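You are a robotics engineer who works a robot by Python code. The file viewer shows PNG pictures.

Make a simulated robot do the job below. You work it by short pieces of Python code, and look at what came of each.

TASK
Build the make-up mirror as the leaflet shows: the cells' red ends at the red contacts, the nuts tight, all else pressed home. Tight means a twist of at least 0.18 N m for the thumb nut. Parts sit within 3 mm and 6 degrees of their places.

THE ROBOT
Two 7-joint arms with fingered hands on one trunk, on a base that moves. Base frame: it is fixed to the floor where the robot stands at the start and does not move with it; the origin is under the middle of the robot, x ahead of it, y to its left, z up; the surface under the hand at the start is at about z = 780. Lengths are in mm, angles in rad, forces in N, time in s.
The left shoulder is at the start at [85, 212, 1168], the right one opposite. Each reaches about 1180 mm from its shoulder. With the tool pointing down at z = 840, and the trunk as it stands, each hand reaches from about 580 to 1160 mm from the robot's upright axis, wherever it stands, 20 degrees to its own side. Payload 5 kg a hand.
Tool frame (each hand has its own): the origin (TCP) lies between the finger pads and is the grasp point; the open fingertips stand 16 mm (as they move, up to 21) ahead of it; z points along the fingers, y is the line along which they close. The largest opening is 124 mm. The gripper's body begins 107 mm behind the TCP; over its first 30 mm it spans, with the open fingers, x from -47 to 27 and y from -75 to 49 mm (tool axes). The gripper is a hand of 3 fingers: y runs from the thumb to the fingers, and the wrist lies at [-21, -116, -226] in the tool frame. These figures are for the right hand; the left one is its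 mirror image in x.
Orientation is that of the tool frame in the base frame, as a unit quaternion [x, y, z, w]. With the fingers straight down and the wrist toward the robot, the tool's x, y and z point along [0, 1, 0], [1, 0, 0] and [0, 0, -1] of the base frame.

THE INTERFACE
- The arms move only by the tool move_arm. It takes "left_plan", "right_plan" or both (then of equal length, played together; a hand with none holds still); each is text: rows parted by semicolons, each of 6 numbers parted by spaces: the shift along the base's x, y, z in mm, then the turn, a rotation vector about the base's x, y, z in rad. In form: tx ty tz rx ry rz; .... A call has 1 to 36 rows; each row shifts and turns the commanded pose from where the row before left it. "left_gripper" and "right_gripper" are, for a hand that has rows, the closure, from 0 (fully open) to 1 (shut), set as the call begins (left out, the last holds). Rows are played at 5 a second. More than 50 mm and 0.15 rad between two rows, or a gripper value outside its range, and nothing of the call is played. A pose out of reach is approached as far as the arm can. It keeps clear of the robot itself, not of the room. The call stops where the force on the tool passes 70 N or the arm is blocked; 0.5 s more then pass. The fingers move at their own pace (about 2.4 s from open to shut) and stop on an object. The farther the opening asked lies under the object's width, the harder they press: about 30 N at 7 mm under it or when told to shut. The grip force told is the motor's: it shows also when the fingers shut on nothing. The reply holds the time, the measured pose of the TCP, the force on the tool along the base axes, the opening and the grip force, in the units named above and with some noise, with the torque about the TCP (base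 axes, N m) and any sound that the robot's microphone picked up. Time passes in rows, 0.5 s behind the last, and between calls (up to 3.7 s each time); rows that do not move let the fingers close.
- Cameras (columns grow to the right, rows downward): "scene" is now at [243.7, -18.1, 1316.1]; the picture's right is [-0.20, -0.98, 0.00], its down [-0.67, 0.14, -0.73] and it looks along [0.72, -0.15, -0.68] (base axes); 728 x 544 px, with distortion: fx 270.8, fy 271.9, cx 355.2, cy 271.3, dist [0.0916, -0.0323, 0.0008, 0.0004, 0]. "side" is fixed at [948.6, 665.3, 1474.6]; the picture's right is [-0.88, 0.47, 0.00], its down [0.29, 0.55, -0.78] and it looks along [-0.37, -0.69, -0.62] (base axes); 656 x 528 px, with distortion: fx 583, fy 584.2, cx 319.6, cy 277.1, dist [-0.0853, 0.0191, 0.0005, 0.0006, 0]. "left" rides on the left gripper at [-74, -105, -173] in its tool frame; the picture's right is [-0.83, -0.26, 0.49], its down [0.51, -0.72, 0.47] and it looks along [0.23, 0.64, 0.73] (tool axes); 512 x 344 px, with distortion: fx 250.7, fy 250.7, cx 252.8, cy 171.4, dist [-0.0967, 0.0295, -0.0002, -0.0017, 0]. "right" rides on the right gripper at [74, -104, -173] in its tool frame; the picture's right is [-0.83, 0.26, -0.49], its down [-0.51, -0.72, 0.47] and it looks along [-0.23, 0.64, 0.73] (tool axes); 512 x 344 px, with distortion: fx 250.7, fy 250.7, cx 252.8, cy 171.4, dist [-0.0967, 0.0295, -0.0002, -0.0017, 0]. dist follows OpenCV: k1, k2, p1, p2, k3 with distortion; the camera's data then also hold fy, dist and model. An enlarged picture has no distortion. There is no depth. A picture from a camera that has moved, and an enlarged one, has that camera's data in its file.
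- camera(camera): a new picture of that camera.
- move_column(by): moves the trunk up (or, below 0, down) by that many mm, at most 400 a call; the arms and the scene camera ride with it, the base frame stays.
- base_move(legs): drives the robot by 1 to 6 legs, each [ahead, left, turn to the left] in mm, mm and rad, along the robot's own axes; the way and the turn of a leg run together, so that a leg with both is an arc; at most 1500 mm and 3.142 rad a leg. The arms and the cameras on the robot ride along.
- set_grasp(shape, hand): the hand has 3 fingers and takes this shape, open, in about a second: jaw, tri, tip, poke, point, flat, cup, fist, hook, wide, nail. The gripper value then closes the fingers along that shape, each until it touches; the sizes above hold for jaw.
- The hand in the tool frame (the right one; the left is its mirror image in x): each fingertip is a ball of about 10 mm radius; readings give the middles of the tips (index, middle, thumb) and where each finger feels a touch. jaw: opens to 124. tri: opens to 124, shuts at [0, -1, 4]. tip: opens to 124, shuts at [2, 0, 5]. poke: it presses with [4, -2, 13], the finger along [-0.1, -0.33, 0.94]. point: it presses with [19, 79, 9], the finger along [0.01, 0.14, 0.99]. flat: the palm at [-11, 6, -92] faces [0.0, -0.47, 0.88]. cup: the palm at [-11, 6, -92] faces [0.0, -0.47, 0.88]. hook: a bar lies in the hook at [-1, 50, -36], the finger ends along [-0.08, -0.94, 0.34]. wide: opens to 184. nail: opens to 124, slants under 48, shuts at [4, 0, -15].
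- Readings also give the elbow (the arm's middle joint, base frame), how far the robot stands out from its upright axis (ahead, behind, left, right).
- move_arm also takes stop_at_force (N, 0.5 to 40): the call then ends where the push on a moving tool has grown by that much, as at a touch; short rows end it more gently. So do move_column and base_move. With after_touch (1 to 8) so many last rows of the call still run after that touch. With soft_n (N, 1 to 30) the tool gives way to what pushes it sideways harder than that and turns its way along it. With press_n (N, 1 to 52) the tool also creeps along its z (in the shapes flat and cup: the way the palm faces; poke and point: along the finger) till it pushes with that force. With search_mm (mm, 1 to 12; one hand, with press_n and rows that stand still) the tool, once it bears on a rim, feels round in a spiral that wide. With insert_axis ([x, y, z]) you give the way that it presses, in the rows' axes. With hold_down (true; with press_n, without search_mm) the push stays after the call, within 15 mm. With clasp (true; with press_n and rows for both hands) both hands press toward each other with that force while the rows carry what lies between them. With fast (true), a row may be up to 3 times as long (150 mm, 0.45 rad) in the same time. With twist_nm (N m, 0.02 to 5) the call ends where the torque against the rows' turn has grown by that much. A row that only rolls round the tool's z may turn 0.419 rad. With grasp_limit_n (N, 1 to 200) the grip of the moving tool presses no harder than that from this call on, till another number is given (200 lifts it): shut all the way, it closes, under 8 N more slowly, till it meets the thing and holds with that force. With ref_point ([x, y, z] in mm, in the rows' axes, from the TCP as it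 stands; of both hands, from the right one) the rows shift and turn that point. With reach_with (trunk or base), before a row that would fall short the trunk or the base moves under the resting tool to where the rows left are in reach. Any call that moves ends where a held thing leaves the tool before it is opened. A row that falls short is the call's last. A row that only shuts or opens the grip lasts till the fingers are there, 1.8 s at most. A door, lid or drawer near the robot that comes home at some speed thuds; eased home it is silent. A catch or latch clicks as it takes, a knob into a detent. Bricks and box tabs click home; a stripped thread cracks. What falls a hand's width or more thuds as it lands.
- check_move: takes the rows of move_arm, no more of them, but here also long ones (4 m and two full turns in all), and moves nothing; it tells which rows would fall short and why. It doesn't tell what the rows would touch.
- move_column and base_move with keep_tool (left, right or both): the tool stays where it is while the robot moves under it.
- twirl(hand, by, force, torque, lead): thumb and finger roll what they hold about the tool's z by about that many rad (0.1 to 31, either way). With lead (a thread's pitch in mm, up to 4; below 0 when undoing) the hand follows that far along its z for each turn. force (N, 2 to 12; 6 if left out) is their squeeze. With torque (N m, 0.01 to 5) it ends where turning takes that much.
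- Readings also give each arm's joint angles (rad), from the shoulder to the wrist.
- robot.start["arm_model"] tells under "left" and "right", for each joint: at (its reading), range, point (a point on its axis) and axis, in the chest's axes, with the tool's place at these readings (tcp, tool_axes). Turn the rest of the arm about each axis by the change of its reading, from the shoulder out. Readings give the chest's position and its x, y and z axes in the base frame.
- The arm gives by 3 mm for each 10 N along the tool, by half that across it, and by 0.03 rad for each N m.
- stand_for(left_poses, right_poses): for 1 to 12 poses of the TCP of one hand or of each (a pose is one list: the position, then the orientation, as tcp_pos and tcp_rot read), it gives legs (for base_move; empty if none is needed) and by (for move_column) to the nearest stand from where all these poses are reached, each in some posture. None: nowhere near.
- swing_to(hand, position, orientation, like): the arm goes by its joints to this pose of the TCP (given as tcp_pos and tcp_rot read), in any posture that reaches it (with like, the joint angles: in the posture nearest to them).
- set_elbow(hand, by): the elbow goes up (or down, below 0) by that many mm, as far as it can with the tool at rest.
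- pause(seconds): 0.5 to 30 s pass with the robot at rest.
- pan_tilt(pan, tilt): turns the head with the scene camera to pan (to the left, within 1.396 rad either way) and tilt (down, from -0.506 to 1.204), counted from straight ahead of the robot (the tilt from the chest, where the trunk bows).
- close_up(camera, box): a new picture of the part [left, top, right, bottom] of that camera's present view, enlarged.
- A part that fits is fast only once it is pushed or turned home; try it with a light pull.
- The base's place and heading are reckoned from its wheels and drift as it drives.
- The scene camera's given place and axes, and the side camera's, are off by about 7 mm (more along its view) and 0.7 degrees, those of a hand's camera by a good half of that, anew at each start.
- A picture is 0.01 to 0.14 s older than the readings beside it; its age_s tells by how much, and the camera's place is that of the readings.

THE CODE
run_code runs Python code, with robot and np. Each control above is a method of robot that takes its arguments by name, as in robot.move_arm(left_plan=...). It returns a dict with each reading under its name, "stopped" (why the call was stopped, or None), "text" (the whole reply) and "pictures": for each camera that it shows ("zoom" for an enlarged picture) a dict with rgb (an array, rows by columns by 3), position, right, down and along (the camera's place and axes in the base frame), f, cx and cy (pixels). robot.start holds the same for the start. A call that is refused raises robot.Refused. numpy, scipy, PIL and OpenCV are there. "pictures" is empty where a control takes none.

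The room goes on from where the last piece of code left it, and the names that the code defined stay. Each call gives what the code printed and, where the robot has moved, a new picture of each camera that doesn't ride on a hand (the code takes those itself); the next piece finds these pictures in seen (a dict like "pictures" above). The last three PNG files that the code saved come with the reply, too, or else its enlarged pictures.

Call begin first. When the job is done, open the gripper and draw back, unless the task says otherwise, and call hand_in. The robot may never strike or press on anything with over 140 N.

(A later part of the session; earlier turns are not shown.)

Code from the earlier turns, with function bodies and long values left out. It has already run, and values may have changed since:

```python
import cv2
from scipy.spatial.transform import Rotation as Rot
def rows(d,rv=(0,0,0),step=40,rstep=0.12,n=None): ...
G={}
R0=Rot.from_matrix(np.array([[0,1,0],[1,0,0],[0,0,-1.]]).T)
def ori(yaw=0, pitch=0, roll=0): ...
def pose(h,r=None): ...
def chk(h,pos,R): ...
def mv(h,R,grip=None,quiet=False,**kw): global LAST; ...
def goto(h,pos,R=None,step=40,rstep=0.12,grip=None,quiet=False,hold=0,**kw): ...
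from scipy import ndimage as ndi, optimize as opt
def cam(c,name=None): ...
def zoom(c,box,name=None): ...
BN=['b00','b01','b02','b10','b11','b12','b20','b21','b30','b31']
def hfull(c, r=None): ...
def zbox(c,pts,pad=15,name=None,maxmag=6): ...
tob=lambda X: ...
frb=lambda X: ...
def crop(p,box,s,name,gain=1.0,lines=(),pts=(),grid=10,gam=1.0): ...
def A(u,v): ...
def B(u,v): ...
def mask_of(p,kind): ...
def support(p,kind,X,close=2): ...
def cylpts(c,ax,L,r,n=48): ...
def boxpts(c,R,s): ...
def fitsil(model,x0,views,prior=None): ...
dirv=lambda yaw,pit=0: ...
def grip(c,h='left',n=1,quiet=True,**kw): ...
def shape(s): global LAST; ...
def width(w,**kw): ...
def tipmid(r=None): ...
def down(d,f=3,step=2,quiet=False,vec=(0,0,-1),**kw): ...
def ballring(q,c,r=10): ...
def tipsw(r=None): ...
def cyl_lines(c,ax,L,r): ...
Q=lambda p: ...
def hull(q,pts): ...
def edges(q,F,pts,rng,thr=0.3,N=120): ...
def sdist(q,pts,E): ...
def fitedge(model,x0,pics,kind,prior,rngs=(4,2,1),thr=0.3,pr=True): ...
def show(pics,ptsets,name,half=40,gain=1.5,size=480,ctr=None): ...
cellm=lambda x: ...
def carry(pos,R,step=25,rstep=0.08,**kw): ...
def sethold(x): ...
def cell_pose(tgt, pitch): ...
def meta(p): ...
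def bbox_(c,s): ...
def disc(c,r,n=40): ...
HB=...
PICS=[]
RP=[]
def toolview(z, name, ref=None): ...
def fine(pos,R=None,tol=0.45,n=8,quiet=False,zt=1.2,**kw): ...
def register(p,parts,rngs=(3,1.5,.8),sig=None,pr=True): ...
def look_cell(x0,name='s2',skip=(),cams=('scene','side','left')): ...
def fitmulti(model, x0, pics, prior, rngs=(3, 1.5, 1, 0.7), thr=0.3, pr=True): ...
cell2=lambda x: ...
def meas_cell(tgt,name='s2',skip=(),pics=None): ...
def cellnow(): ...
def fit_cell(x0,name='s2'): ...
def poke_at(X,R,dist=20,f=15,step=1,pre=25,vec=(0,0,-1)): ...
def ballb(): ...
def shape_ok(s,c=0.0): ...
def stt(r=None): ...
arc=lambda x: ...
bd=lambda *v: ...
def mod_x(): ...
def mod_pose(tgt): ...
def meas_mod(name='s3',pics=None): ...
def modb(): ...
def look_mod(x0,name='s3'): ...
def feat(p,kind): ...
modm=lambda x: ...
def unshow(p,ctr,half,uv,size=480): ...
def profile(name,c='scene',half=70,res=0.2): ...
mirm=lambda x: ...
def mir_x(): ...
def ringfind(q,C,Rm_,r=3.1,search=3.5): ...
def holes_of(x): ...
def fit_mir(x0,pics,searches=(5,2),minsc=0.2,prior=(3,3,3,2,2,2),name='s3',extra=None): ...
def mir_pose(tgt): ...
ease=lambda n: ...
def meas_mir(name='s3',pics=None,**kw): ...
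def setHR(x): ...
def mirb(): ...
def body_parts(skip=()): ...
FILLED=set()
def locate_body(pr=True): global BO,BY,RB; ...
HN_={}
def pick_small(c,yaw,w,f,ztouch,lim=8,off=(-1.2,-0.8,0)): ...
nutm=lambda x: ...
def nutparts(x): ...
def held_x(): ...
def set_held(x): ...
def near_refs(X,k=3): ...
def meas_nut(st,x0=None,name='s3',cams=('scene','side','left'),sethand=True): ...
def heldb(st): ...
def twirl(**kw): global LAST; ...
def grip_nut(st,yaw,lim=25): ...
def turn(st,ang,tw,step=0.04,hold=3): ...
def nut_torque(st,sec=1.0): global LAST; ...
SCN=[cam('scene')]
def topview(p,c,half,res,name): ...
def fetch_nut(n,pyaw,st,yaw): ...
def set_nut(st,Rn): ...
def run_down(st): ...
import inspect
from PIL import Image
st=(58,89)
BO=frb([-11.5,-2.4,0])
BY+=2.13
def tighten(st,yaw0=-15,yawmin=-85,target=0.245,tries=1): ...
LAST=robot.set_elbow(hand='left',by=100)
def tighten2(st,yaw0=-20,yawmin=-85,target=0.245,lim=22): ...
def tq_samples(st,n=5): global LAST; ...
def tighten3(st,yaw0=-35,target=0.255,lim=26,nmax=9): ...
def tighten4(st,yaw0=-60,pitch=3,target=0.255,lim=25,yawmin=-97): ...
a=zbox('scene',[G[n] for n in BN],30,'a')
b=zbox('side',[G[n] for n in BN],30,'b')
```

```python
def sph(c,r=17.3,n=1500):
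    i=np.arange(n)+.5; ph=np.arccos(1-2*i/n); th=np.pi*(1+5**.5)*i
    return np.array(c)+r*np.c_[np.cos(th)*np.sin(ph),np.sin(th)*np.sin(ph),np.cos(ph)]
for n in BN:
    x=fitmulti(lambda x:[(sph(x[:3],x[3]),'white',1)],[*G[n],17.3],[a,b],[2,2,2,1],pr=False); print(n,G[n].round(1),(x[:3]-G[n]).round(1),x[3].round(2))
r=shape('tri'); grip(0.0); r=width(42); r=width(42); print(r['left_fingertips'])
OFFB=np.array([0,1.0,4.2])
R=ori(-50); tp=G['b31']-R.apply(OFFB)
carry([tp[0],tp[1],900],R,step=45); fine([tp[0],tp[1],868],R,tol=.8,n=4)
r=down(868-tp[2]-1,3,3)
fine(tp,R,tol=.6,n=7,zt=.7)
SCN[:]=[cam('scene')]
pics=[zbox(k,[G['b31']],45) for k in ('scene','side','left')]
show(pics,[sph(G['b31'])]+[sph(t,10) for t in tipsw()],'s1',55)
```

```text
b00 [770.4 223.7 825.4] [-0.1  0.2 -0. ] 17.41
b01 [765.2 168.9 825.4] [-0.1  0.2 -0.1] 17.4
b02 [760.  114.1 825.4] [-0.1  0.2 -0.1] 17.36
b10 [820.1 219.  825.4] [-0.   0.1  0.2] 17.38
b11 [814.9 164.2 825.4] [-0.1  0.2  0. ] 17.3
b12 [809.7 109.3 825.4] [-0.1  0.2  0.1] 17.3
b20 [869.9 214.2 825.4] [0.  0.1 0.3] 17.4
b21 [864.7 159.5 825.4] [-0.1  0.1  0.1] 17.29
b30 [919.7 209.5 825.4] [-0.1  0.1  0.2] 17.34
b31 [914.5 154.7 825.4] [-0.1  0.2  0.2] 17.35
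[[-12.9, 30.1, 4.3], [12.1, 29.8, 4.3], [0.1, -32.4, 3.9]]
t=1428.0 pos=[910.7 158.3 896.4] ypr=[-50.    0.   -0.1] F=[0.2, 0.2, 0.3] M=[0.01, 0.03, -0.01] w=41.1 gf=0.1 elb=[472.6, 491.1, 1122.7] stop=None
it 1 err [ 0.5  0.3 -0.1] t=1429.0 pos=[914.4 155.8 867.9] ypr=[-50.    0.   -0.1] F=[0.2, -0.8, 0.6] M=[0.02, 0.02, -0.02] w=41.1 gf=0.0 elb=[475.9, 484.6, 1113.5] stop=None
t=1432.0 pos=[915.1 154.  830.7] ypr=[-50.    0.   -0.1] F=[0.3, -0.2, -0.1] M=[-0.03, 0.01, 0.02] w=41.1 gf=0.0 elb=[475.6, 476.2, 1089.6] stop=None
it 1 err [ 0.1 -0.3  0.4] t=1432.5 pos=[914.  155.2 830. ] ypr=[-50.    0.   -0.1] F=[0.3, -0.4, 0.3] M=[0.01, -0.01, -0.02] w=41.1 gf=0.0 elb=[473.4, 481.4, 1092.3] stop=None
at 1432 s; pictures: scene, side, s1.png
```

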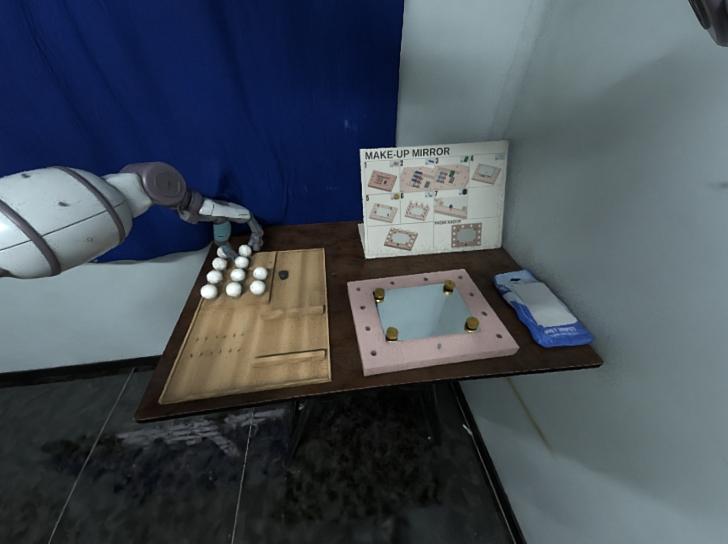

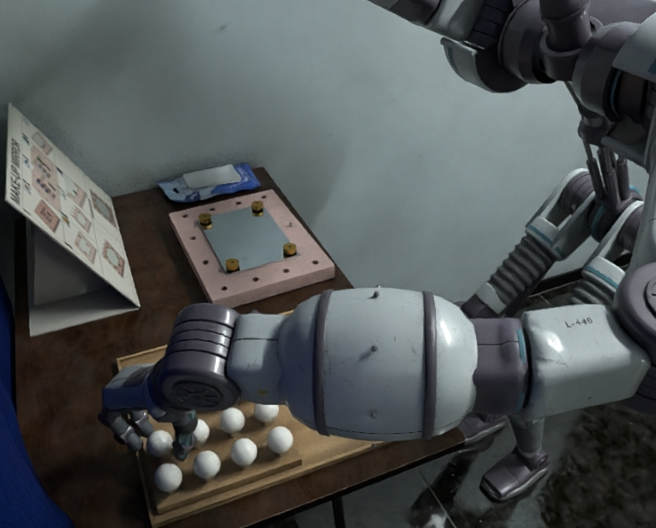

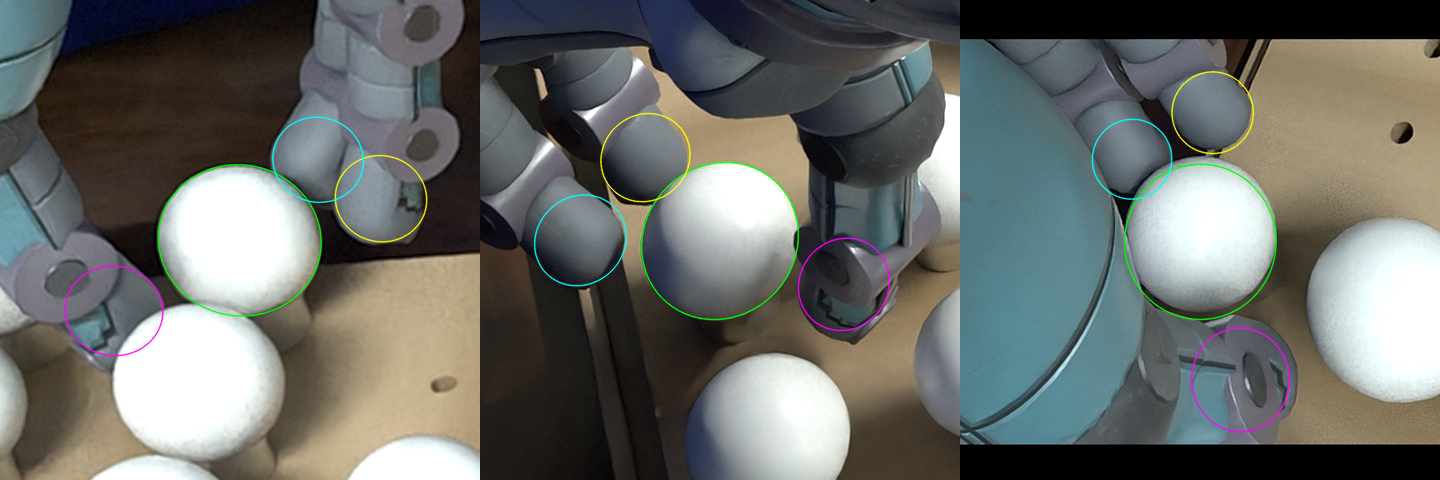

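```python
r=grip(1.0,n=6,quiet=False,grasp_limit_n=7); print(r['left_fingertips'])
r=down(20,8,2.5,vec=(0,0,1)); print(r['left_fingertips'])
if not r['stopped']:
    r=mv('left',rows([0,0,65],step=22)); print(r['left_fingertips'])
    hn='hR1'; Rn=ori(-55); tp=frb([*HB[hn],60])-Rn.apply(OFFB)
    r=carry([tp[0],tp[1],915],Rn,step=40); print(r['left_fingertips'])
    goto('left',tp,Rn,step=15)
    SCN[:]=[cam('scene')]
    p,R=pose('left'); c=p+R.apply(OFFB)
    pics=[zbox(k,[c,frb([*HB[hn],0])],25) for k in ('scene','side','left')]
    show(pics,[sph(c),disc(frb([*HB[hn],0]),6.25)],'s1',55,gain=1.2,ctr=c-[0,0,25])
```

```text
t=1434.2 pos=[914.2 155.3 829.9] ypr=[-50.    0.   -0.1] F=[0.0, -0.5, 0.2] M=[0.01, 0.02, -0.02] w=28.4 gf=5.3 elb=[473.4, 481.4, 1092.3] stop=None
   left_touch: [[-8.5, 15.6, 6.3], [6.2, 17.3, 5.6], [0.4, -15.6, 5.0]]
[[-12.7, 23.4, 5.2], [12.3, 24.4, 5.9], [0.6, -24.3, 2.7]]
t=1436.4 pos=[912.4 156.6 849.2] ypr=[-50.    0.   -0.1] F=[0.6, 0.2, -0.1] M=[-0.01, -0.04, -0.01] w=27.0 gf=6.6 elb=[473.4, 484.1, 1101.3] stop=None
   left_touch: [[-8.7, 16.3, 5.8], [8.5, 16.8, 6.2], [-0.6, -15.4, 5.8]]
[[-12.7, 23.4, 5.2], [13.3, 23.8, 3.6], [-0.7, -23.9, 3.8]]
t=1437.5 pos=[911.9 155.5 915.5] ypr=[-50.    0.   -0.1] F=[0.3, -0.6, 0.3] M=[0.02, 0.02, 0.0] w=26.4 gf=6.8 elb=[473.9, 488.5, 1132.9] stop=None
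   left_touch: [[-9.5, 16.3, 5.8], [7.9, 16.9, 6.1], [-0.8, -15.9, 4.3]]
[[-12.7, 23.4, 5.2], [13.3, 23.8, 3.6], [0.0, -23.8, 4.2]]
t=1441.4 pos=[ 702.9 -398.2  914.4] ypr=[-54.6  -0.3   0. ] F=[-0.1, 0.6, 0.2] M=[0.01, -0.02, -0.01] w=26.4 gf=7.1 elb=[559.5, 144.7, 1150.6] stop=None
   left_touch: [[-7.7, 17.1, 6.8], [8.2, 17.4, 5.8], [0.0, -15.9, 4.8]]
[[-12.7, 23.4, 5.2], [13.3, 23.8, 3.6], [-0.1, -23.7, 3.4]]
t=1442.6 pos=[ 701.2 -398.6  874.2] ypr=[-55.2  -0.2   0.2] F=[-0.4, -0.4, -0.7] M=[-0.01, 0.01, 0.03] w=26.4 gf=7.1 elb=[559.1, 141.5, 1129.6] stop=None
   left_touch: [[-8.1, 17.3, 6.2], [7.4, 17.1, 5.8], [0.5, -15.1, 4.3]]
at 1443 s; pictures: scene, side, s1.png
```

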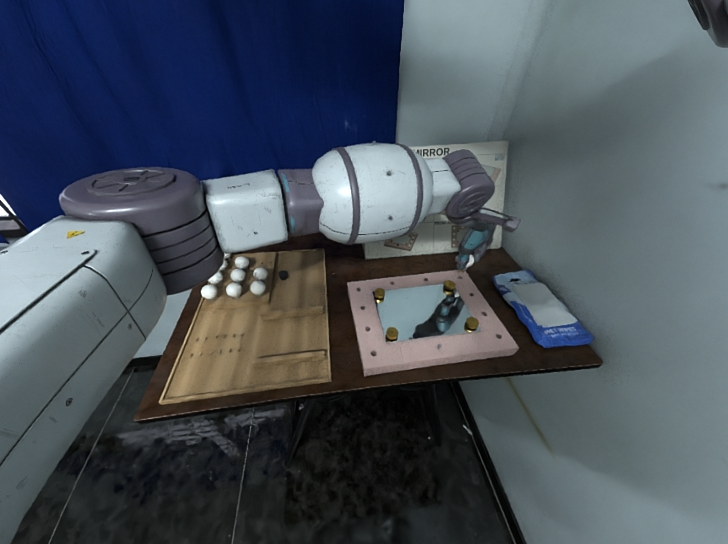

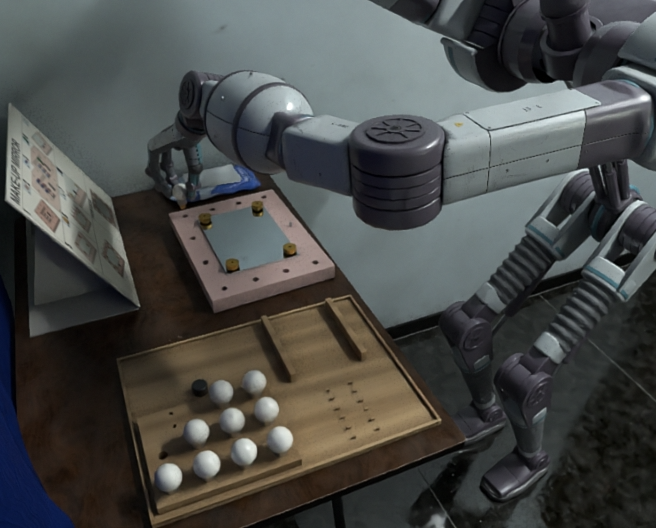

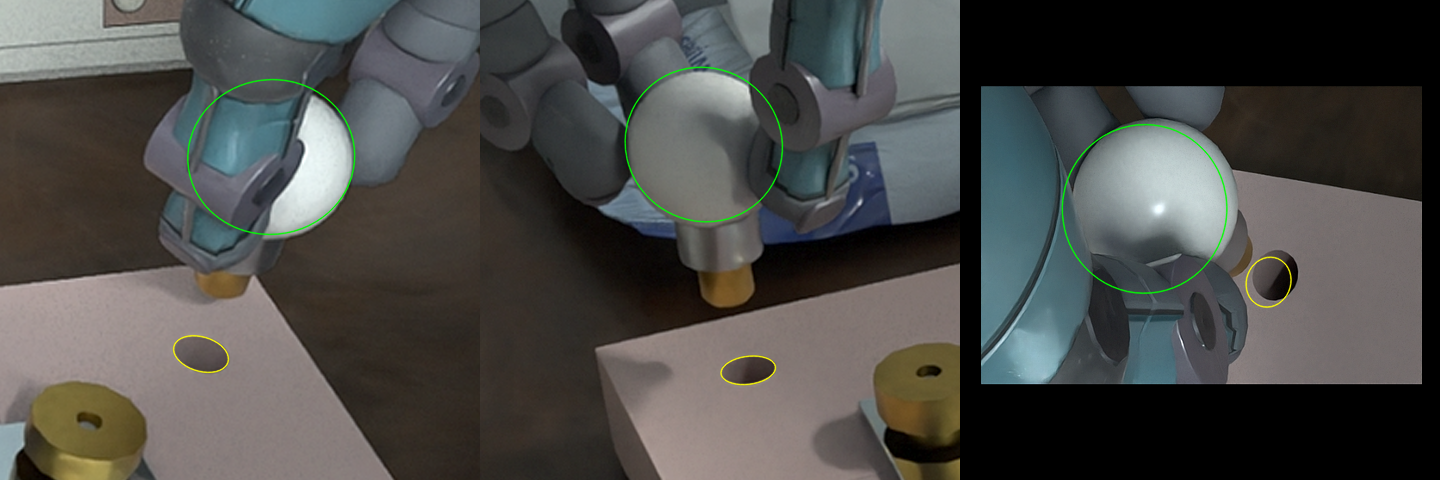

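```python
_feat4=feat
def feat(p,kind):
    if kind=='brass':
        if 'Fbr' not in p:
            im=ndi.gaussian_filter(np.asarray(p['rgb']).astype(float),(0.8,0.8,0)); s=im.sum(2)+25
            p['Fbr']=np.clip(((im[...,1]-im[...,2])/s-0.015)/0.10,0,1.0)
        return p['Fbr']
    return _feat4(p,kind)
def bax(x): return Rot.from_euler('YX',x[3:5],degrees=True).apply([0,0,1.])
PEG=dict(L=37.,r=6.,ch=1.5)
def pegpts(x,L=None,r=None):
    L=L or PEG['L']; r=r or PEG['r']; ax=bax(x); c=np.array(x[:3]); ch=PEG['ch']
    return np.vstack([cylpts(c-ax*(L-ch+15)/2,ax,L-ch-15,r),cylpts(c-ax*L,ax,0.01,r-ch*0.8)])
def neckpts(x): ax=bax(x); return cylpts(np.array(x[:3])-ax*20,ax,10.8,9.3)
RPp=[register(a_,body_parts()) for a_ in pics]
x=fitmulti(lambda x:[(sph(x[:3],17.35),'white',1),(pegpts(x,x[5],x[6]),'brass',1)],[*c,0,0,36,6],RPp,[2,2,2,4,4,5,1],rngs=(3,2,1.2,.8),thr=.25)
print(x.round(2),(x[:3]-c).round(1)); tip=x[:3]-bax(x)*x[5]; print('tip',(tob(tip)-[*HB[hn],0]).round(2))
show(RPp,[pegpts(x,x[5],x[6]),sph(x[:3],17.35),neckpts(x),disc(frb([*HB[hn],0]),6.25)],'s1',28,gain=1.2,ctr=x[:3]-[0,0,33])
Image.fromarray(np.hstack([cv2.resize((255*feat(a_,'brass')).astype(np.uint8),(520,400)) for a_ in pics])).save('s2.png')
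```

```text
reg scene [ 0.14 -0.01 -0.03  0.93 -0.13 -0.13] inl 162 / 162
   reg side [-0.05  0.03 -0.    0.52 -0.42 -0.66] inl 141 / 141
   reg left [ 1.29  1.99  0.24  0.01 -0.   -0.01] inl 46 / 46
   inliers [('scene', 0, 54, 58), ('scene', 1, 29, 36), ('side', 0, 57, 70), ('side', 1, 18, 48), ('left', 0, 70, 79), ('left', 1, 23, 24)]
[ 701.67 -399.37  868.81   -1.69    1.75   38.37    6.  ] [-0.1  0.1 -1.2]
tip [ 2.1   0.72 20.37]
at 1443 s; pictures: s1.png, s2.png
```

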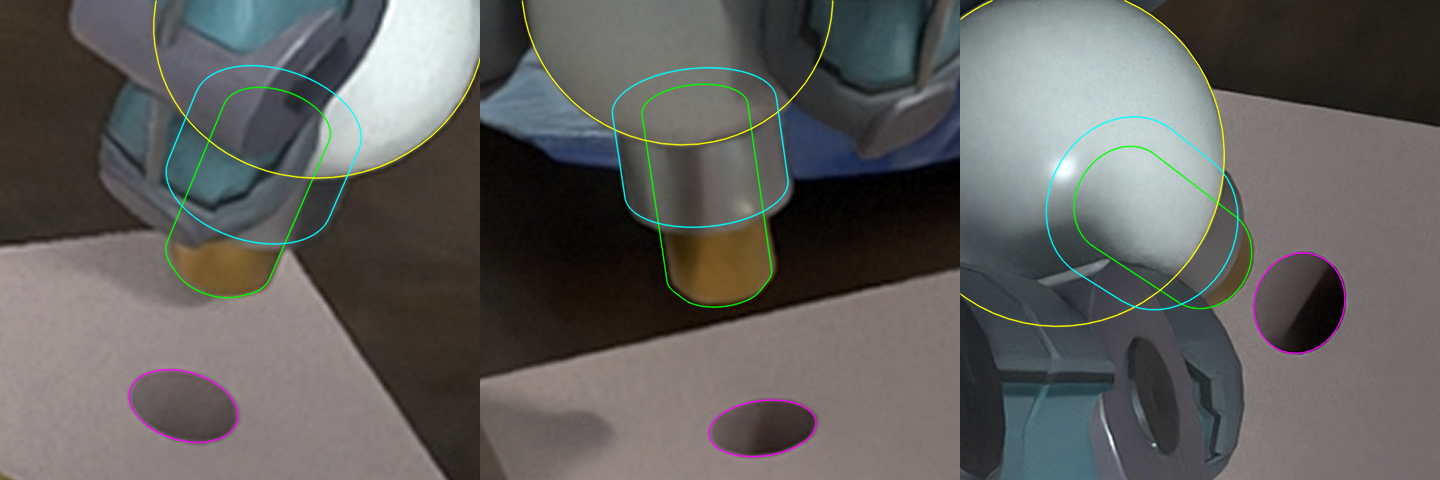

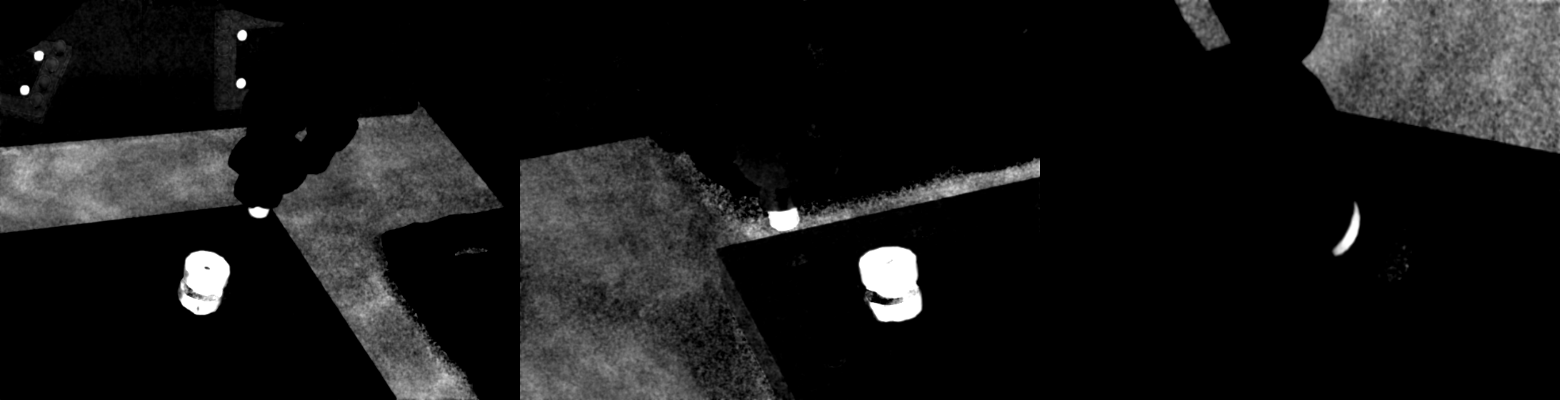

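```python
PEG.update(L=38.3,r=6.0)
def bulbparts(x): return [(sph(x[:3],17.35),'white',1),(pegpts(x),'brass',1)]
def tip_b(hn,x=None,pr=True):
    x=held_x() if x is None else x; t=tob(x[:3]-bax(x)*PEG['L'])-[*HB[hn],0]
    if pr: print('tip off',t.round(1),'tilt',x[3:5].round(1))
    return t
def meas_bulb(hn,cams=('scene','side','left'),name='s1',x0=None,sethand=True):
    x0=held_x() if x0 is None else np.array(x0,float); S=frb([*HB[hn],0])
    pics=[zbox(k,[x0[:3],S],22) for k in cams]; PICS[:]=pics
    hid=tip_b(hn,x0,False)[2]<7
    RP[:]=[register(a,body_parts(skip=(hn,) if hid else ()),pr=False) for a in pics]
    x=fitmulti(bulbparts,x0,RP,[2,2,2,4,4],rngs=(3,2,1.2,.8),thr=.25); print('moved',(x-x0).round(1),end=' '); tip_b(hn,x)
    if sethand: set_held(x)
    show(RP,[pegpts(x),sph(x[:3],17.35),neckpts(x),disc(S,6.25)],name,38,gain=1.2,ctr=x[:3]-[0,0,24],size=400); return x
def aim_bulb(hn,z=3.5,tol=.5):
    p,R=pose('left'); ax=R.apply(HN_['ax']); rv=np.cross(ax,[0,0,1.])
    Rn=Rot.from_rotvec(rv)*R
    tl=HN_['c']-HN_['ax']*PEG['L']
    tp=frb([*HB[hn],z])-Rn.apply(tl); fine(tp,Rn,tol=tol,n=8,zt=1.2); tip_b(hn); return Rn
set_held(x[:5]); print(HN_)
Rn=aim_bulb(hn,4)
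r=down(18,4,1); t=tip_b(hn); print(r['left_fingertips'])
x=meas_bulb(hn,cams=('scene','side'))
```

```text
{'c': array([-0.07 ,  0.884,  5.392]), 'ax': array([-0.038,  0.011, -0.999])}
it 7 err [ 0.7 -0.6 -0.1] t=1446.5 pos=[ 701.1 -398.5  857.7] ypr=[-55.2  -0.8  -2.2] F=[0.3, -0.7, -0.2] M=[0.01, -0.03, -0.03] w=26.4 gf=6.7 elb=[555.7, 145.1, 1112.0] stop=None
   left_touch: [[-8.1, 16.9, 5.8], [8.2, 16.7, 5.7], [-0.3, -15.7, 5.4]]
tip off [ 0.9 -0.6  3.9] tilt [-0.1 -0.1]
t=1449.3 pos=[ 701.1 -398.7  848.5] ypr=[-55.2  -0.3  -2.4] F=[-1.1, 1.4, 0.6] M=[0.04, 0.02, -0.03] w=25.0 gf=7.3 elb=[556.7, 144.5, 1113.5] stop=stopped in row 11 (left hand): the force on the tool changed by as much as was asked; the commanded pose now lies on the row's line, as far along as the tool got
   left_touch: [[-7.8, 16.9, 7.2], [8.6, 17.2, 6.5], [0.4, -15.8, 6.1]]
   stopped in row 11 (left hand): the force on the tool changed by as much as was asked; the commanded pose now lies on the row's line, as far along as the tool got
tip off [ 0.5 -0.7 -5.3] tilt [0.3 0.2]
[[-11.8, 22.6, 5.5], [13.3, 23.8, 3.6], [0.5, -23.6, 3.9]]
   inliers [('scene', 0, 49, 58), ('scene', 1, 1, 8), ('side', 0, 73, 79), ('side', 1, 22, 34)]
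moved [ 0.  -0.3  0.3  3.2 -9.7] tip off [-1.2 -7.5 -4.4] tilt [ 3.6 -9.6]
at 1449 s; pictures: scene, side, s1.png
```

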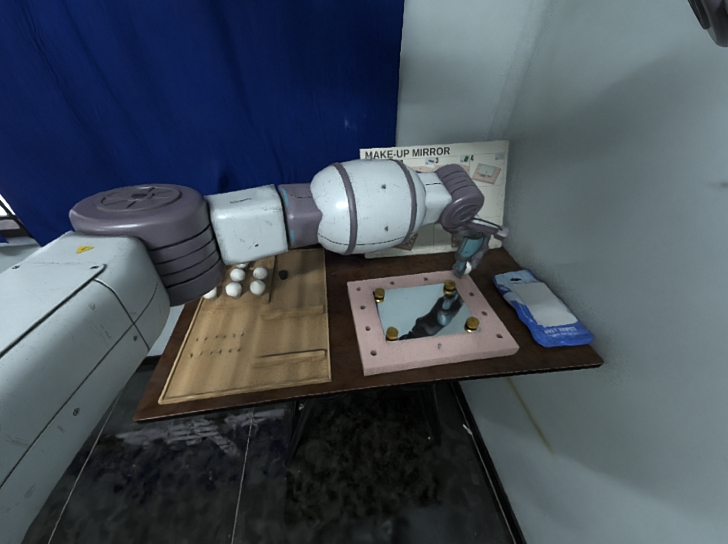

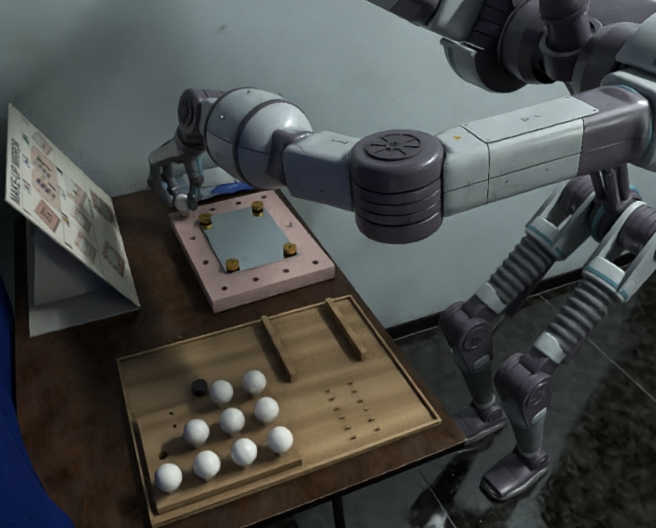

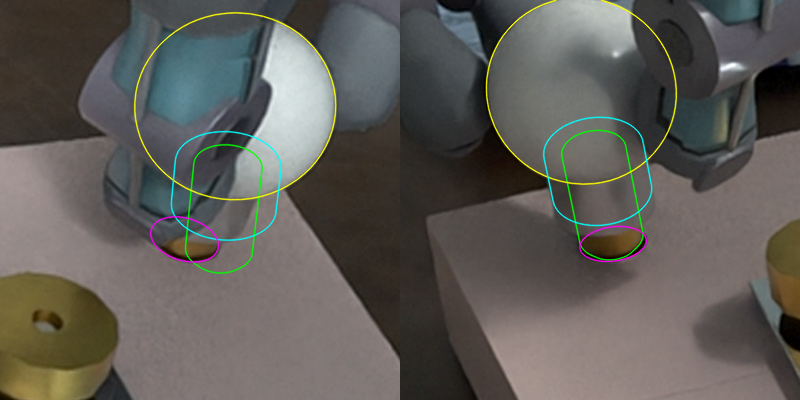

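```python
set_held(np.r_[x[:3],0,0])
def extra(r): return [l for l in r['text'].split('\n') if any(k in l.lower() for k in ('sound','heard','snap','click','crack','thud'))]
r=grip(1.0,n=2,quiet=False,grasp_limit_n=14); print(r['left_fingertips'])
r=down(10,10,1); print(extra(r),r['left_fingertips']); tip_b(hn)
def meas_globe(hn,z0=26,cams=('scene','side'),name='s1',pics=None,pr=True):
    c=frb([*HB[hn],z0]); pics=pics or [zbox(k,[c,c-[0,0,25]],25) for k in cams]
    x=fitmulti(lambda x:[(sph(x[:3],17.35),'white',1)],c,pics,[3,3,5],rngs=(4,2.5,1.2,.8),thr=.25,pr=pr); b=tob(x)-[*HB[hn],0]; print(hn,'globe',b.round(2))
    if name: show(pics,[sph(x,17.35),neckpts(np.r_[x,0,0]),disc(frb([*HB[hn],0]),6.25)],name,38,gain=1.2,ctr=x-[0,0,12],size=400)
    return b
b_=meas_globe(hn,tob(held_x()[:3])[2])
```

```text
t=1449.9 pos=[ 701.1 -398.5  848.6] ypr=[-55.2  -0.3  -2.4] F=[-0.2, 1.2, -0.2] M=[0.02, 0.02, 0.02] w=24.2 gf=13.6 elb=[556.7, 144.5, 1113.5] stop=None
   left_touch: [[-8.6, 15.6, 7.1], [8.5, 15.8, 5.3], [0.2, -15.8, 5.6]]
[[-12.4, 22.4, 5.1], [13.2, 22.2, 4.2], [0.5, -23.6, 3.9]]
t=1452.8 pos=[ 700.3 -398.5  845.2] ypr=[-55.2  -0.3  -2.4] F=[-1.4, 0.4, 2.6] M=[0.01, 0.03, 0.03] w=24.4 gf=14.1 elb=[556.2, 143.2, 1110.3] stop=stopped in row 10 (left hand): the force on the tool changed by as much as was asked; the commanded pose now lies on the row's line, as far along as the tool got
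   left_touch: [[-8.6, 16.1, 6.5], [9.8, 17.2, 5.2], [0.3, -16.1, 5.2]]
   stopped in row 10 (left hand): the force on the tool changed by as much as was asked; the commanded pose now lies on the row's line, as far along as the tool got
[] [[-12.8, 21.2, 4.7], [13.2, 22.2, 4.2], [0.5, -23.6, 3.9]]
tip off [-0.  -0.9 -8.3] tilt [-0.  0.]
   inliers [('scene', 0, 47, 59), ('side', 0, 64, 70)]
hR1 globe [ 0.65 -0.55 30.02]
at 1453 s; pictures: scene, side, s1.png
```

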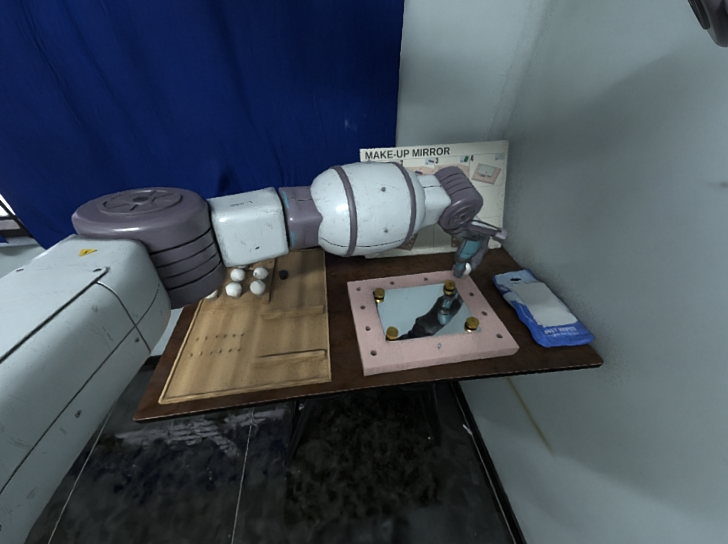

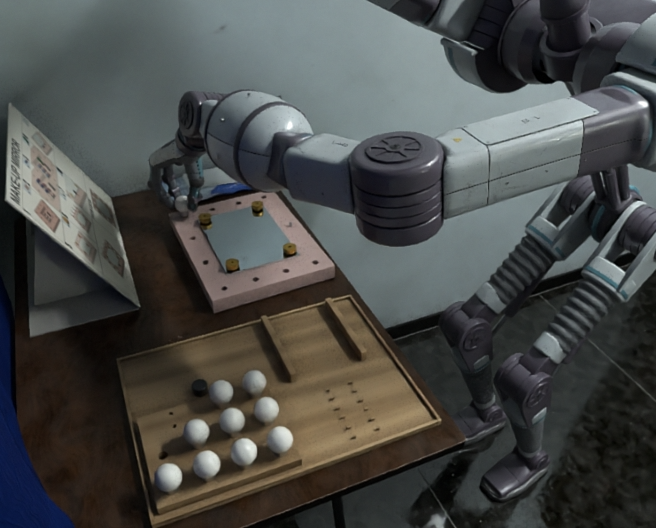

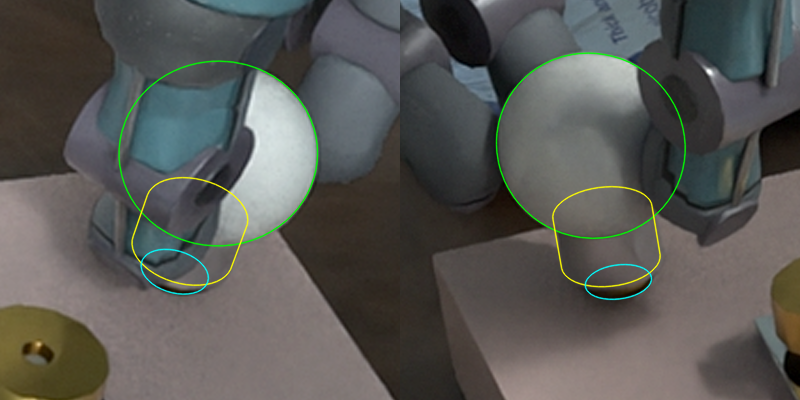

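```python
r=grip(1.0,n=1,quiet=True,grasp_limit_n=18)
r=down(13,16,1); print(extra(r),r['left_fingertips']); tip_b(hn)
b_=meas_globe(hn,tob(held_x()[:3])[2])
```

```text
t=1456.2 pos=[ 700.7 -398.4  840.9] ypr=[-55.2  -0.8  -2.2] F=[0.2, 1.4, 16.1] M=[0.0, 0.0, -0.01] w=24.3 gf=18.2 elb=[556.9, 145.5, 1102.8] stop=None
   left_touch: [[-8.2, 16.4, 5.6], [9.2, 15.7, 5.4], [0.6, -16.0, 4.9]]
   heard: snap
['heard: snap'] [[-11.7, 21.6, 4.8], [12.3, 22.0, 3.8], [0.5, -23.6, 3.9]]
tip off [  0.7  -0.9 -12.6] tilt [-0.4 -0.2]
   inliers [('scene', 0, 44, 56), ('side', 0, 61, 68)]
hR1 globe [-0.08 -0.27 26.27]
at 1456 s; pictures: scene, side, s1.png
```

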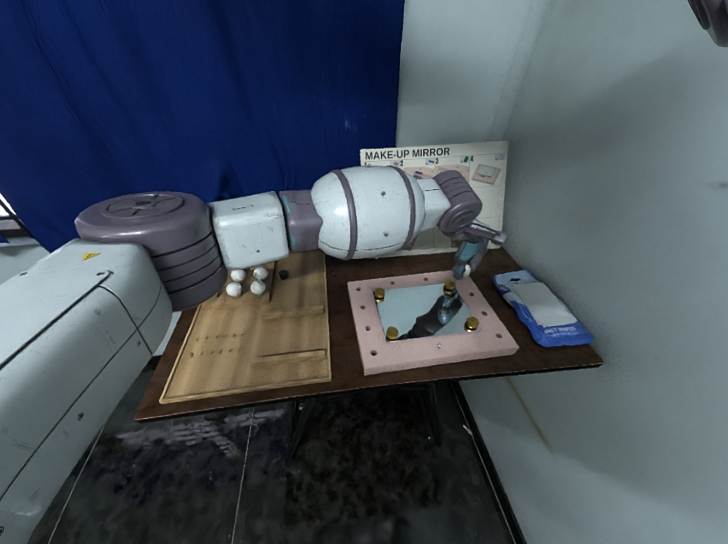

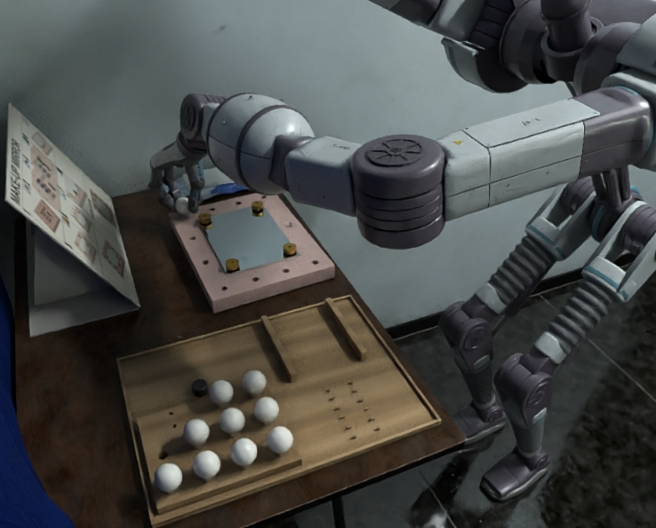

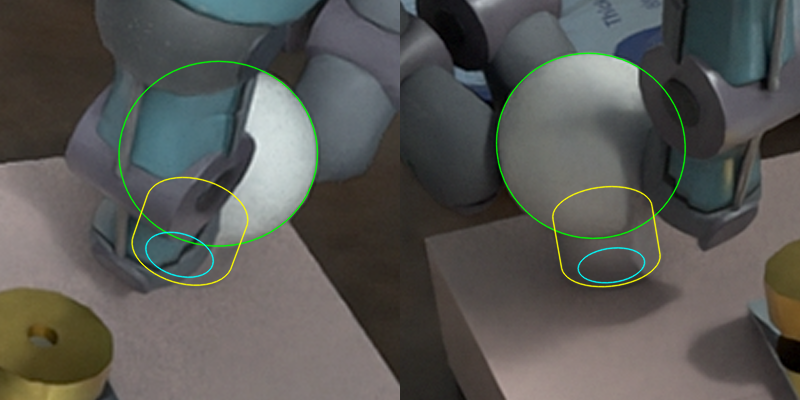

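```python
def release_bulb(w=39):
    F=LAST['left_ft_force'][2]
    if F>4: mv('left',rows([0,0,0.3*(F-2)],n=1),quiet=True)
    width(w); r=mv('left',rows([0,0,24],step=8)+rows([0,0,50],step=25)); return r
release_bulb(); FILLED.add('hR1'); USED={'b31':'hR1'}
def rectd(P,x0,x1,y0,y1):
    dx=np.maximum(np.maximum(x0-P[:,0],P[:,0]-x1),0); dy=np.maximum(np.maximum(y0-P[:,1],P[:,1]-y1),0); return np.hypot(dx,dy)
def clear(hn,yaw,filled):
    R=ori(yaw); c=frb([*HB[hn],26])
    N=R.inv().apply(np.array([frb([a_,b_,26]) for a_ in (58,-58) for b_ in (89,-89)])-c)
    dn=min(rectd(N,-20,20,17,41).min(),rectd(N,-9,9,-42,-18).min())-12.5
    db=99
    o=[frb([*HB[k],26]) for k in filled if k!=hn]
    if o:
        B=R.inv().apply(np.array(o)-c); db=min(rectd(B,-23,23,15,43).min(),rectd(B,-12,12,-44,-15).min())-17.3
    return round(dn,1),round(db,1)
order=['hR1','hR2','hR3','hR4','hT2','hT1','hL4','hL3','hL2','hL1']
for i,h in enumerate(order):
    print(h,[(y,*clear(h,y,order[:i])) for y in (-90,-75,-60,-45,-30,-15,0,20,45)])
b_=meas_globe('hR1',26)
```

```text
t=1460.4 pos=[ 698.  -399.1  908.6] ypr=[-55.1  -0.4  -2.1] F=[0.2, -0.6, 0.1] M=[0.0, 0.03, -0.02] w=39.0 gf=0.1 elb=[561.4, 147.1, 1137.5] stop=None
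hR1 [(-90, np.float64(8.8), 99), (-75, np.float64(1.2), 99), (-60, np.float64(1.5), 99), (-45, np.float64(0.6), 99), (-30, np.float64(6.4), 99), (-15, np.float64(16.8), 99), (0, np.float64(26.1), 99), (20, np.float64(32.5), 99), (45, np.float64(22.3), 99)]
hR2 [(-90, np.float64(9.0), np.float64(21.5)), (-75, np.float64(19.3), np.float64(16.8)), (-60, np.float64(27.0), np.float64(10.0)), (-45, np.float64(30.1), np.float64(-0.0)), (-30, np.float64(23.6), np.float64(-6.0)), (-15, np.float64(18.3), np.float64(-1.6)), (0, np.float64(12.0), np.float64(-0.4)), (20, np.float64(-0.7), np.float64(-5.0)), (45, np.float64(-0.6), np.float64(4.3))]
hR3 [(-90, np.float64(4.9), np.float64(21.5)), (-75, np.float64(-1.5), np.float64(16.8)), (-60, np.float64(-0.7), np.float64(10.0)), (-45, np.float64(-1.0), np.float64(-0.0)), (-30, np.float64(7.1), np.float64(-6.0)), (-15, np.float64(17.6), np.float64(-1.6)), (0, np.float64(25.9), np.float64(-0.4)), (20, np.float64(29.0), np.float64(-5.0)), (45, np.float64(19.1), np.float64(4.3))]
hR4 [(-90, np.float64(12.9), np.float64(21.5)), (-75, np.float64(23.1), np.float64(16.8)), (-60, np.float64(30.4), np.float64(10.0)), (-45, np.float64(30.5), np.float64(-0.0)), (-30, np.float64(24.2), np.float64(-6.0)), (-15, np.float64(19.2), np.float64(-1.6)), (0, np.float64(11.8), np.float64(-0.4)), (20, np.float64(-0.7), np.float64(-5.0)), (45, np.float64(2.1), np.float64(4.3))]
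hT2 [(-90, np.float64(9.7), np.float64(29.2)), (-75, np.float64(19.1), np.float64(24.7)), (-60, np.float64(25.0), np.float64(25.8)), (-45, np.float64(30.6), np.float64(33.2)), (-30, np.float64(35.9), np.float64(43.5)), (-15, np.float64(29.9), np.float64(49.5)), (0, np.float64(20.4), np.float64(54.7)), (20, np.float64(7.4), np.float64(50.5)), (45, np.float64(5.0), np.float64(33.6))]
hT1 [(-90, np.float64(16.5), np.float64(29.6)), (-75, np.float64(7.2), np.float64(25.6)), (-60, np.float64(4.2), np.float64(24.3)), (-45, np.float64(4.7), np.float64(29.8)), (-30, np.float64(5.7), np.float64(39.9)), (-15, np.float64(13.9), np.float64(47.7)), (0, np.float64(24.5), np.float64(52.4)), (20, np.float64(34.6), np.float64(53.6)), (45, np.float64(28.2), np.float64(36.1))]
hL4 [(-90, np.float64(-0.9), np.float64(152.5)), (-75, np.float64(0.1), np.float64(145.6)), (-60, np.float64(2.5), np.float64(142.5)), (-45, np.float64(1.1), np.float64(143.7)), (-30, np.float64(-1.9), np.float64(148.1)), (-15, np.float64(5.8), np.float64(144.4)), (0, np.float64(15.1), np.float64(142.4)), (20, np.float64(22.8), np.float64(146.3)), (45, np.float64(33.1), np.float64(160.3))]
hL3 [(-90, np.float64(-1.6), np.float64(23.8)), (-75, np.float64(8.3), np.float64(27.8)), (-60, np.float64(16.0), np.float64(21.0)), (-45, np.float64(21.1), np.float64(10.9)), (-30, np.float64(27.2), np.float64(0.7)), (-15, np.float64(29.3), np.float64(-2.6)), (0, np.float64(23.0), np.float64(-1.4)), (20, np.float64(10.0), np.float64(-1.3)), (45, np.float64(-1.5), np.float64(15.3))]
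hL2 [(-90, np.float64(-4.0), np.float64(23.8)), (-75, np.float64(-1.1), np.float64(27.8)), (-60, np.float64(0.3), np.float64(21.0)), (-45, np.float64(-1.9), np.float64(10.9)), (-30, np.float64(-2.9), np.float64(0.7)), (-15, np.float64(6.6), np.float64(-2.6)), (0, np.float64(14.9), np.float64(-1.4)), (20, np.float64(22.0), np.float64(-1.3)), (45, np.float64(30.2), np.float64(15.3))]
hL1 [(-90, np.float64(2.2), np.float64(23.8)), (-75, np.float64(12.1), np.float64(27.8)), (-60, np.float64(19.4), np.float64(21.0)), (-45, np.float64(24.5), np.float64(10.9)), (-30, np.float64(30.7), np.float64(0.7)), (-15, np.float64(30.2), np.float64(-2.6)), (0, np.float64(22.8), np.float64(-1.4)), (20, np.float64(9.1), np.float64(-1.3)), (45, np.float64(1.1), np.float64(15.3))]
   inliers [('scene', 0, 102, 112), ('side', 0, 70, 85)]
hR1 globe [ 0.34 -0.2  26.28]
at 1460 s; pictures: scene, side, s1.png
```

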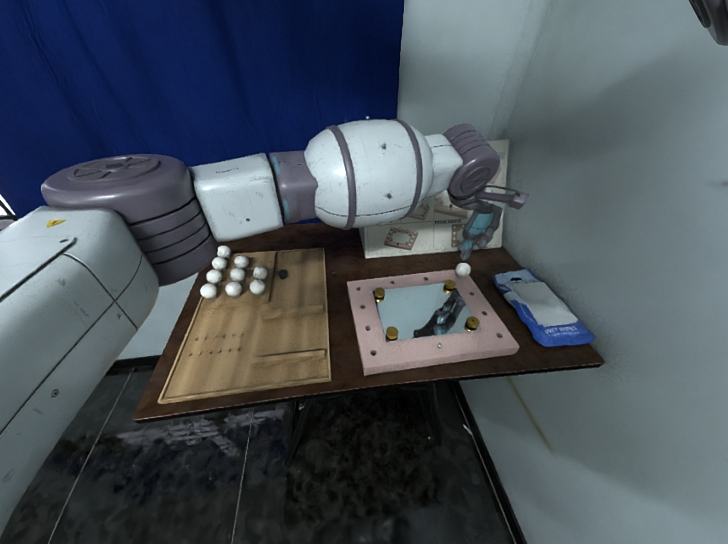

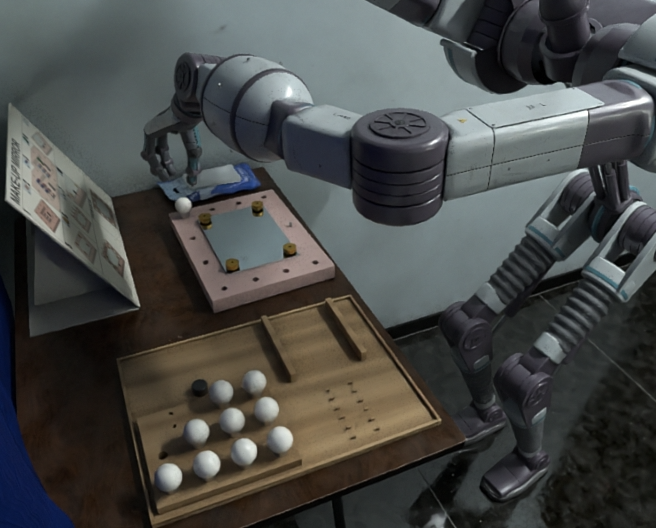

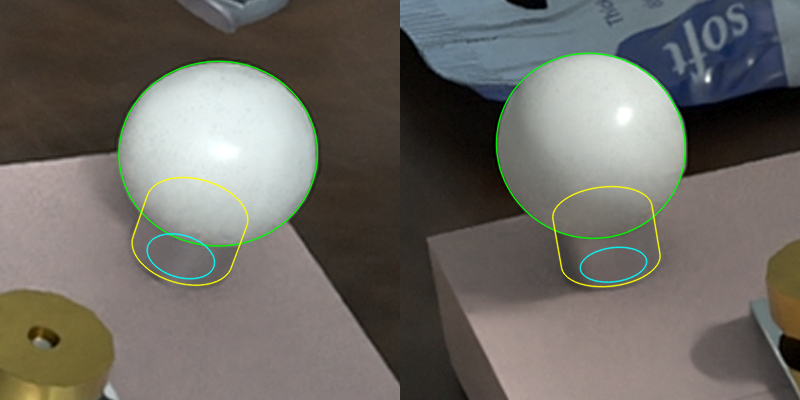

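```python
def pick_bulb(n,yaw=-50):
    R=ori(yaw); tp=G[n]-R.apply(OFFB); p,_=pose('left')
    if p[2]<905: mv('left',rows([0,0,912-p[2]],step=25),quiet=True)
    if abs(LAST['left_grip_width']-41)>3: width(42)
    r=carry([tp[0],tp[1],912],R,step=45)
    if r['stopped']: raise RuntimeError('stopped')
    t=np.array(r['left_fingertips'])
    if np.abs(t-[[-12.3,30,4.7],[12.3,30,4.7],[0,-31.5,4]]).max()>4: raise RuntimeError('shape %s'%t)
    fine([tp[0],tp[1],866],R,tol=.8,n=4,quiet=True)
    r=down(pose('left')[0][2]-tp[2]-1,3,3,quiet=True)
    if r['stopped']: raise RuntimeError('touched')
    fine(tp,R,tol=.6,n=8,zt=.6)
    r=grip(1.0,n=6,quiet=False,grasp_limit_n=7)
    if any(k is None for k in r.get('left_touch',[None])): raise RuntimeError('not three touches')
    p,Rc=pose('left'); HN_.update(c=np.array([0,1.,float(np.clip(p[2]-G[n][2]+0.8,3,7))]),ax=Rc.inv().apply([0,0,1.]))
    r=down(20,8,2.5,vec=(0,0,1),quiet=True)
    if r['stopped']: raise RuntimeError('stuck')
    r=mv('left',rows([0,0,65],step=22)); return r
def over_hole(hn,yaw,name='s1'):
    Rn=ori(yaw); tp=frb([*HB[hn],59])-Rn.apply(HN_['c'])
    r=carry([tp[0],tp[1],915],Rn,step=40)
    if r['stopped'] or any(k is None for k in r.get('left_touch',[None])): raise RuntimeError('carry')
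    goto('left',tp,Rn,step=15,quiet=True)
    SCN[:]=[cam('scene')]
    return meas_bulb(hn,name=name)
def insert_bulb(hn):
    for k in range(3):
        aim_bulb(hn,4)
        r=down(18,4,1); t=tip_b(hn)
        if t[2]<-3.2: break
        print('not in'); mv('left',rows([0,0,20-t[2]],step=6)+[[0]*6],quiet=True); meas_bulb(hn)
    else: raise RuntimeError('no entry')
    grip(1.0,n=2,quiet=True,grasp_limit_n=18)
    r=down(22,17,1); h=extra(r); t=tip_b(hn)
    if not h:
        r=down(8,8,1); h=extra(r); t=tip_b(hn)
    print('HEARD',h,r['left_fingertips'])
    if not h or 'snap' not in h[0]: raise RuntimeError('no snap')
    release_bulb(); FILLED.add(hn)
def do_bulb(n,hn,yaw,name='s1'):
    pick_bulb(n); x=over_hole(hn,yaw,name); USED[n]=hn
    if np.abs(x[3:5]).max()>7 or np.linalg.norm(tip_b(hn,x,False)[:2])>6: raise RuntimeError('check fit')
    insert_bulb(hn)
do_bulb('b30','hR3',-15)
b_=meas_globe('hR3',26,name='s2')
```

```text
t=1464.1 pos=[920.  210.3 911.5] ypr=[-50.1   0.1  -0.3] F=[0.8, -0.9, -0.1] M=[0.02, 0.0, 0.01] w=39.0 gf=0.2 elb=[461.3, 501.7, 1122.6] stop=None
it 7 err [-0.3 -0.7 -0.5] t=1473.8 pos=[918.7 209.6 829.1] ypr=[-50.   -0.1  -0. ] F=[-0.1, -0.4, 0.1] M=[-0.02, 0.0, 0.0] w=39.0 gf=0.0 elb=[460.3, 494.1, 1090.3] stop=None
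t=1475.8 pos=[918.7 209.8 829.1] ypr=[-50.   -0.1  -0. ] F=[0.5, -1.0, -0.6] M=[-0.01, -0.02, -0.01] w=26.2 gf=5.9 elb=[460.3, 494.1, 1090.3] stop=None
   left_touch: [[-7.7, 15.9, 4.1], [7.4, 15.3, 4.7], [0.2, -16.5, 6.4]]
t=1478.9 pos=[920.9 211.7 914.5] ypr=[-50.    0.3   0.1] F=[-0.3, 0.8, 0.4] M=[-0.01, -0.02, 0.0] w=27.6 gf=5.4 elb=[462.7, 500.5, 1132.1] stop=None
   left_touch: [[-8.4, 15.9, 3.1], [8.0, 16.3, 3.1], [-0.4, -16.5, 3.6]]
t=1483.4 pos=[ 579.2 -394.   915.6] ypr=[-15.1  -0.1   0.1] F=[1.2, 0.8, 0.1] M=[0.0, 0.02, -0.06] w=27.5 gf=7.0 elb=[547.1, 96.1, 1141.9] stop=None
   left_touch: [[-8.2, 15.9, 4.1], [8.4, 15.3, 3.8], [-0.5, -16.1, 4.2]]
   inliers [('scene', 0, 74, 80), ('scene', 1, 23, 38), ('side', 0, 21, 31), ('side', 1, 11, 37), ('left', 0, 45, 58), ('left', 1, 26, 26)]
moved [ 0.3 -0.3  0.9 -1.2  0.7] tip off [ 2.4  0.  20.5] tilt [-1.   0.7]
it 7 err [0.7 1.2 0.3] t=1488.4 pos=[ 580.3 -390.8  856.3] ypr=[-14.5   0.9  -1. ] F=[0.6, -0.6, -1.4] M=[0.0, 0.02, -0.02] w=25.6 gf=7.0 elb=[545.3, 99.7, 1098.1] stop=None
   left_touch: [[-8.8, 15.6, 3.8], [7.7, 17.0, 4.0], [-0.7, -16.3, 4.2]]
tip off [0.6 1.2 4.3] tilt [0.1 0. ]
t=1491.2 pos=[ 577.9 -392.1  846.6] ypr=[-14.5   0.6  -1. ] F=[-0.1, -0.1, -1.9] M=[0.02, 0.02, 0.0] w=25.6 gf=7.5 elb=[542.6, 99.8, 1072.8] stop=stopped in row 12 (left hand): the force on the tool changed by as much as was asked; the commanded pose now lies on the row's line, as far along as the tool got
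   left_touch: [[-7.9, 15.8, 3.7], [7.8, 15.8, 3.8], [0.3, -16.4, 5.0]]
   stopped in row 12 (left hand): the force on the tool changed by as much as was asked; the commanded pose now lies on the row's line, as far along as the tool got
tip off [-1.5 -0.2 -5.4] tilt [-0.3 -0. ]
t=1496.4 pos=[ 580.2 -391.9  838.5] ypr=[-14.5   0.7  -1.2] F=[-2.0, 0.1, 3.1] M=[0.02, 0.14, 0.0] w=26.8 gf=17.8 elb=[540.3, 99.5, 1065.0] stop=stopped in row 19 (left hand): the force on the tool changed by as much as was asked; the commanded pose now lies on the row's line, as far along as the tool got
   left_touch: [[-8.8, 16.2, 2.9], [8.0, 16.9, 2.4], [-0.3, -15.7, 2.3]]
   heard: snap
   stopped in row 19 (left hand): the force on the tool changed by as much as was asked; the commanded pose now lies on the row's line, as far along as the tool got
tip off [  0.7  -0.1 -13.5] tilt [-0.1 -0.2]
HEARD ['heard: snap'] [[-12.0, 22.1, 4.0], [11.4, 20.7, 4.0], [-0.5, -23.5, 3.8]]
t=1499.2 pos=[ 578.8 -392.3  912.1] ypr=[-14.5   0.5  -1. ] F=[0.2, 0.3, 0.4] M=[0.0, 0.02, 0.02] w=40.6 gf=0.1 elb=[545.6, 94.9, 1098.5] stop=None
   inliers [('scene', 0, 102, 107), ('side', 0, 24, 36)]
hR3 globe [-0.27 -0.24 26.25]
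at 1499 s; pictures: scene, side, s1.png, s2.png
```

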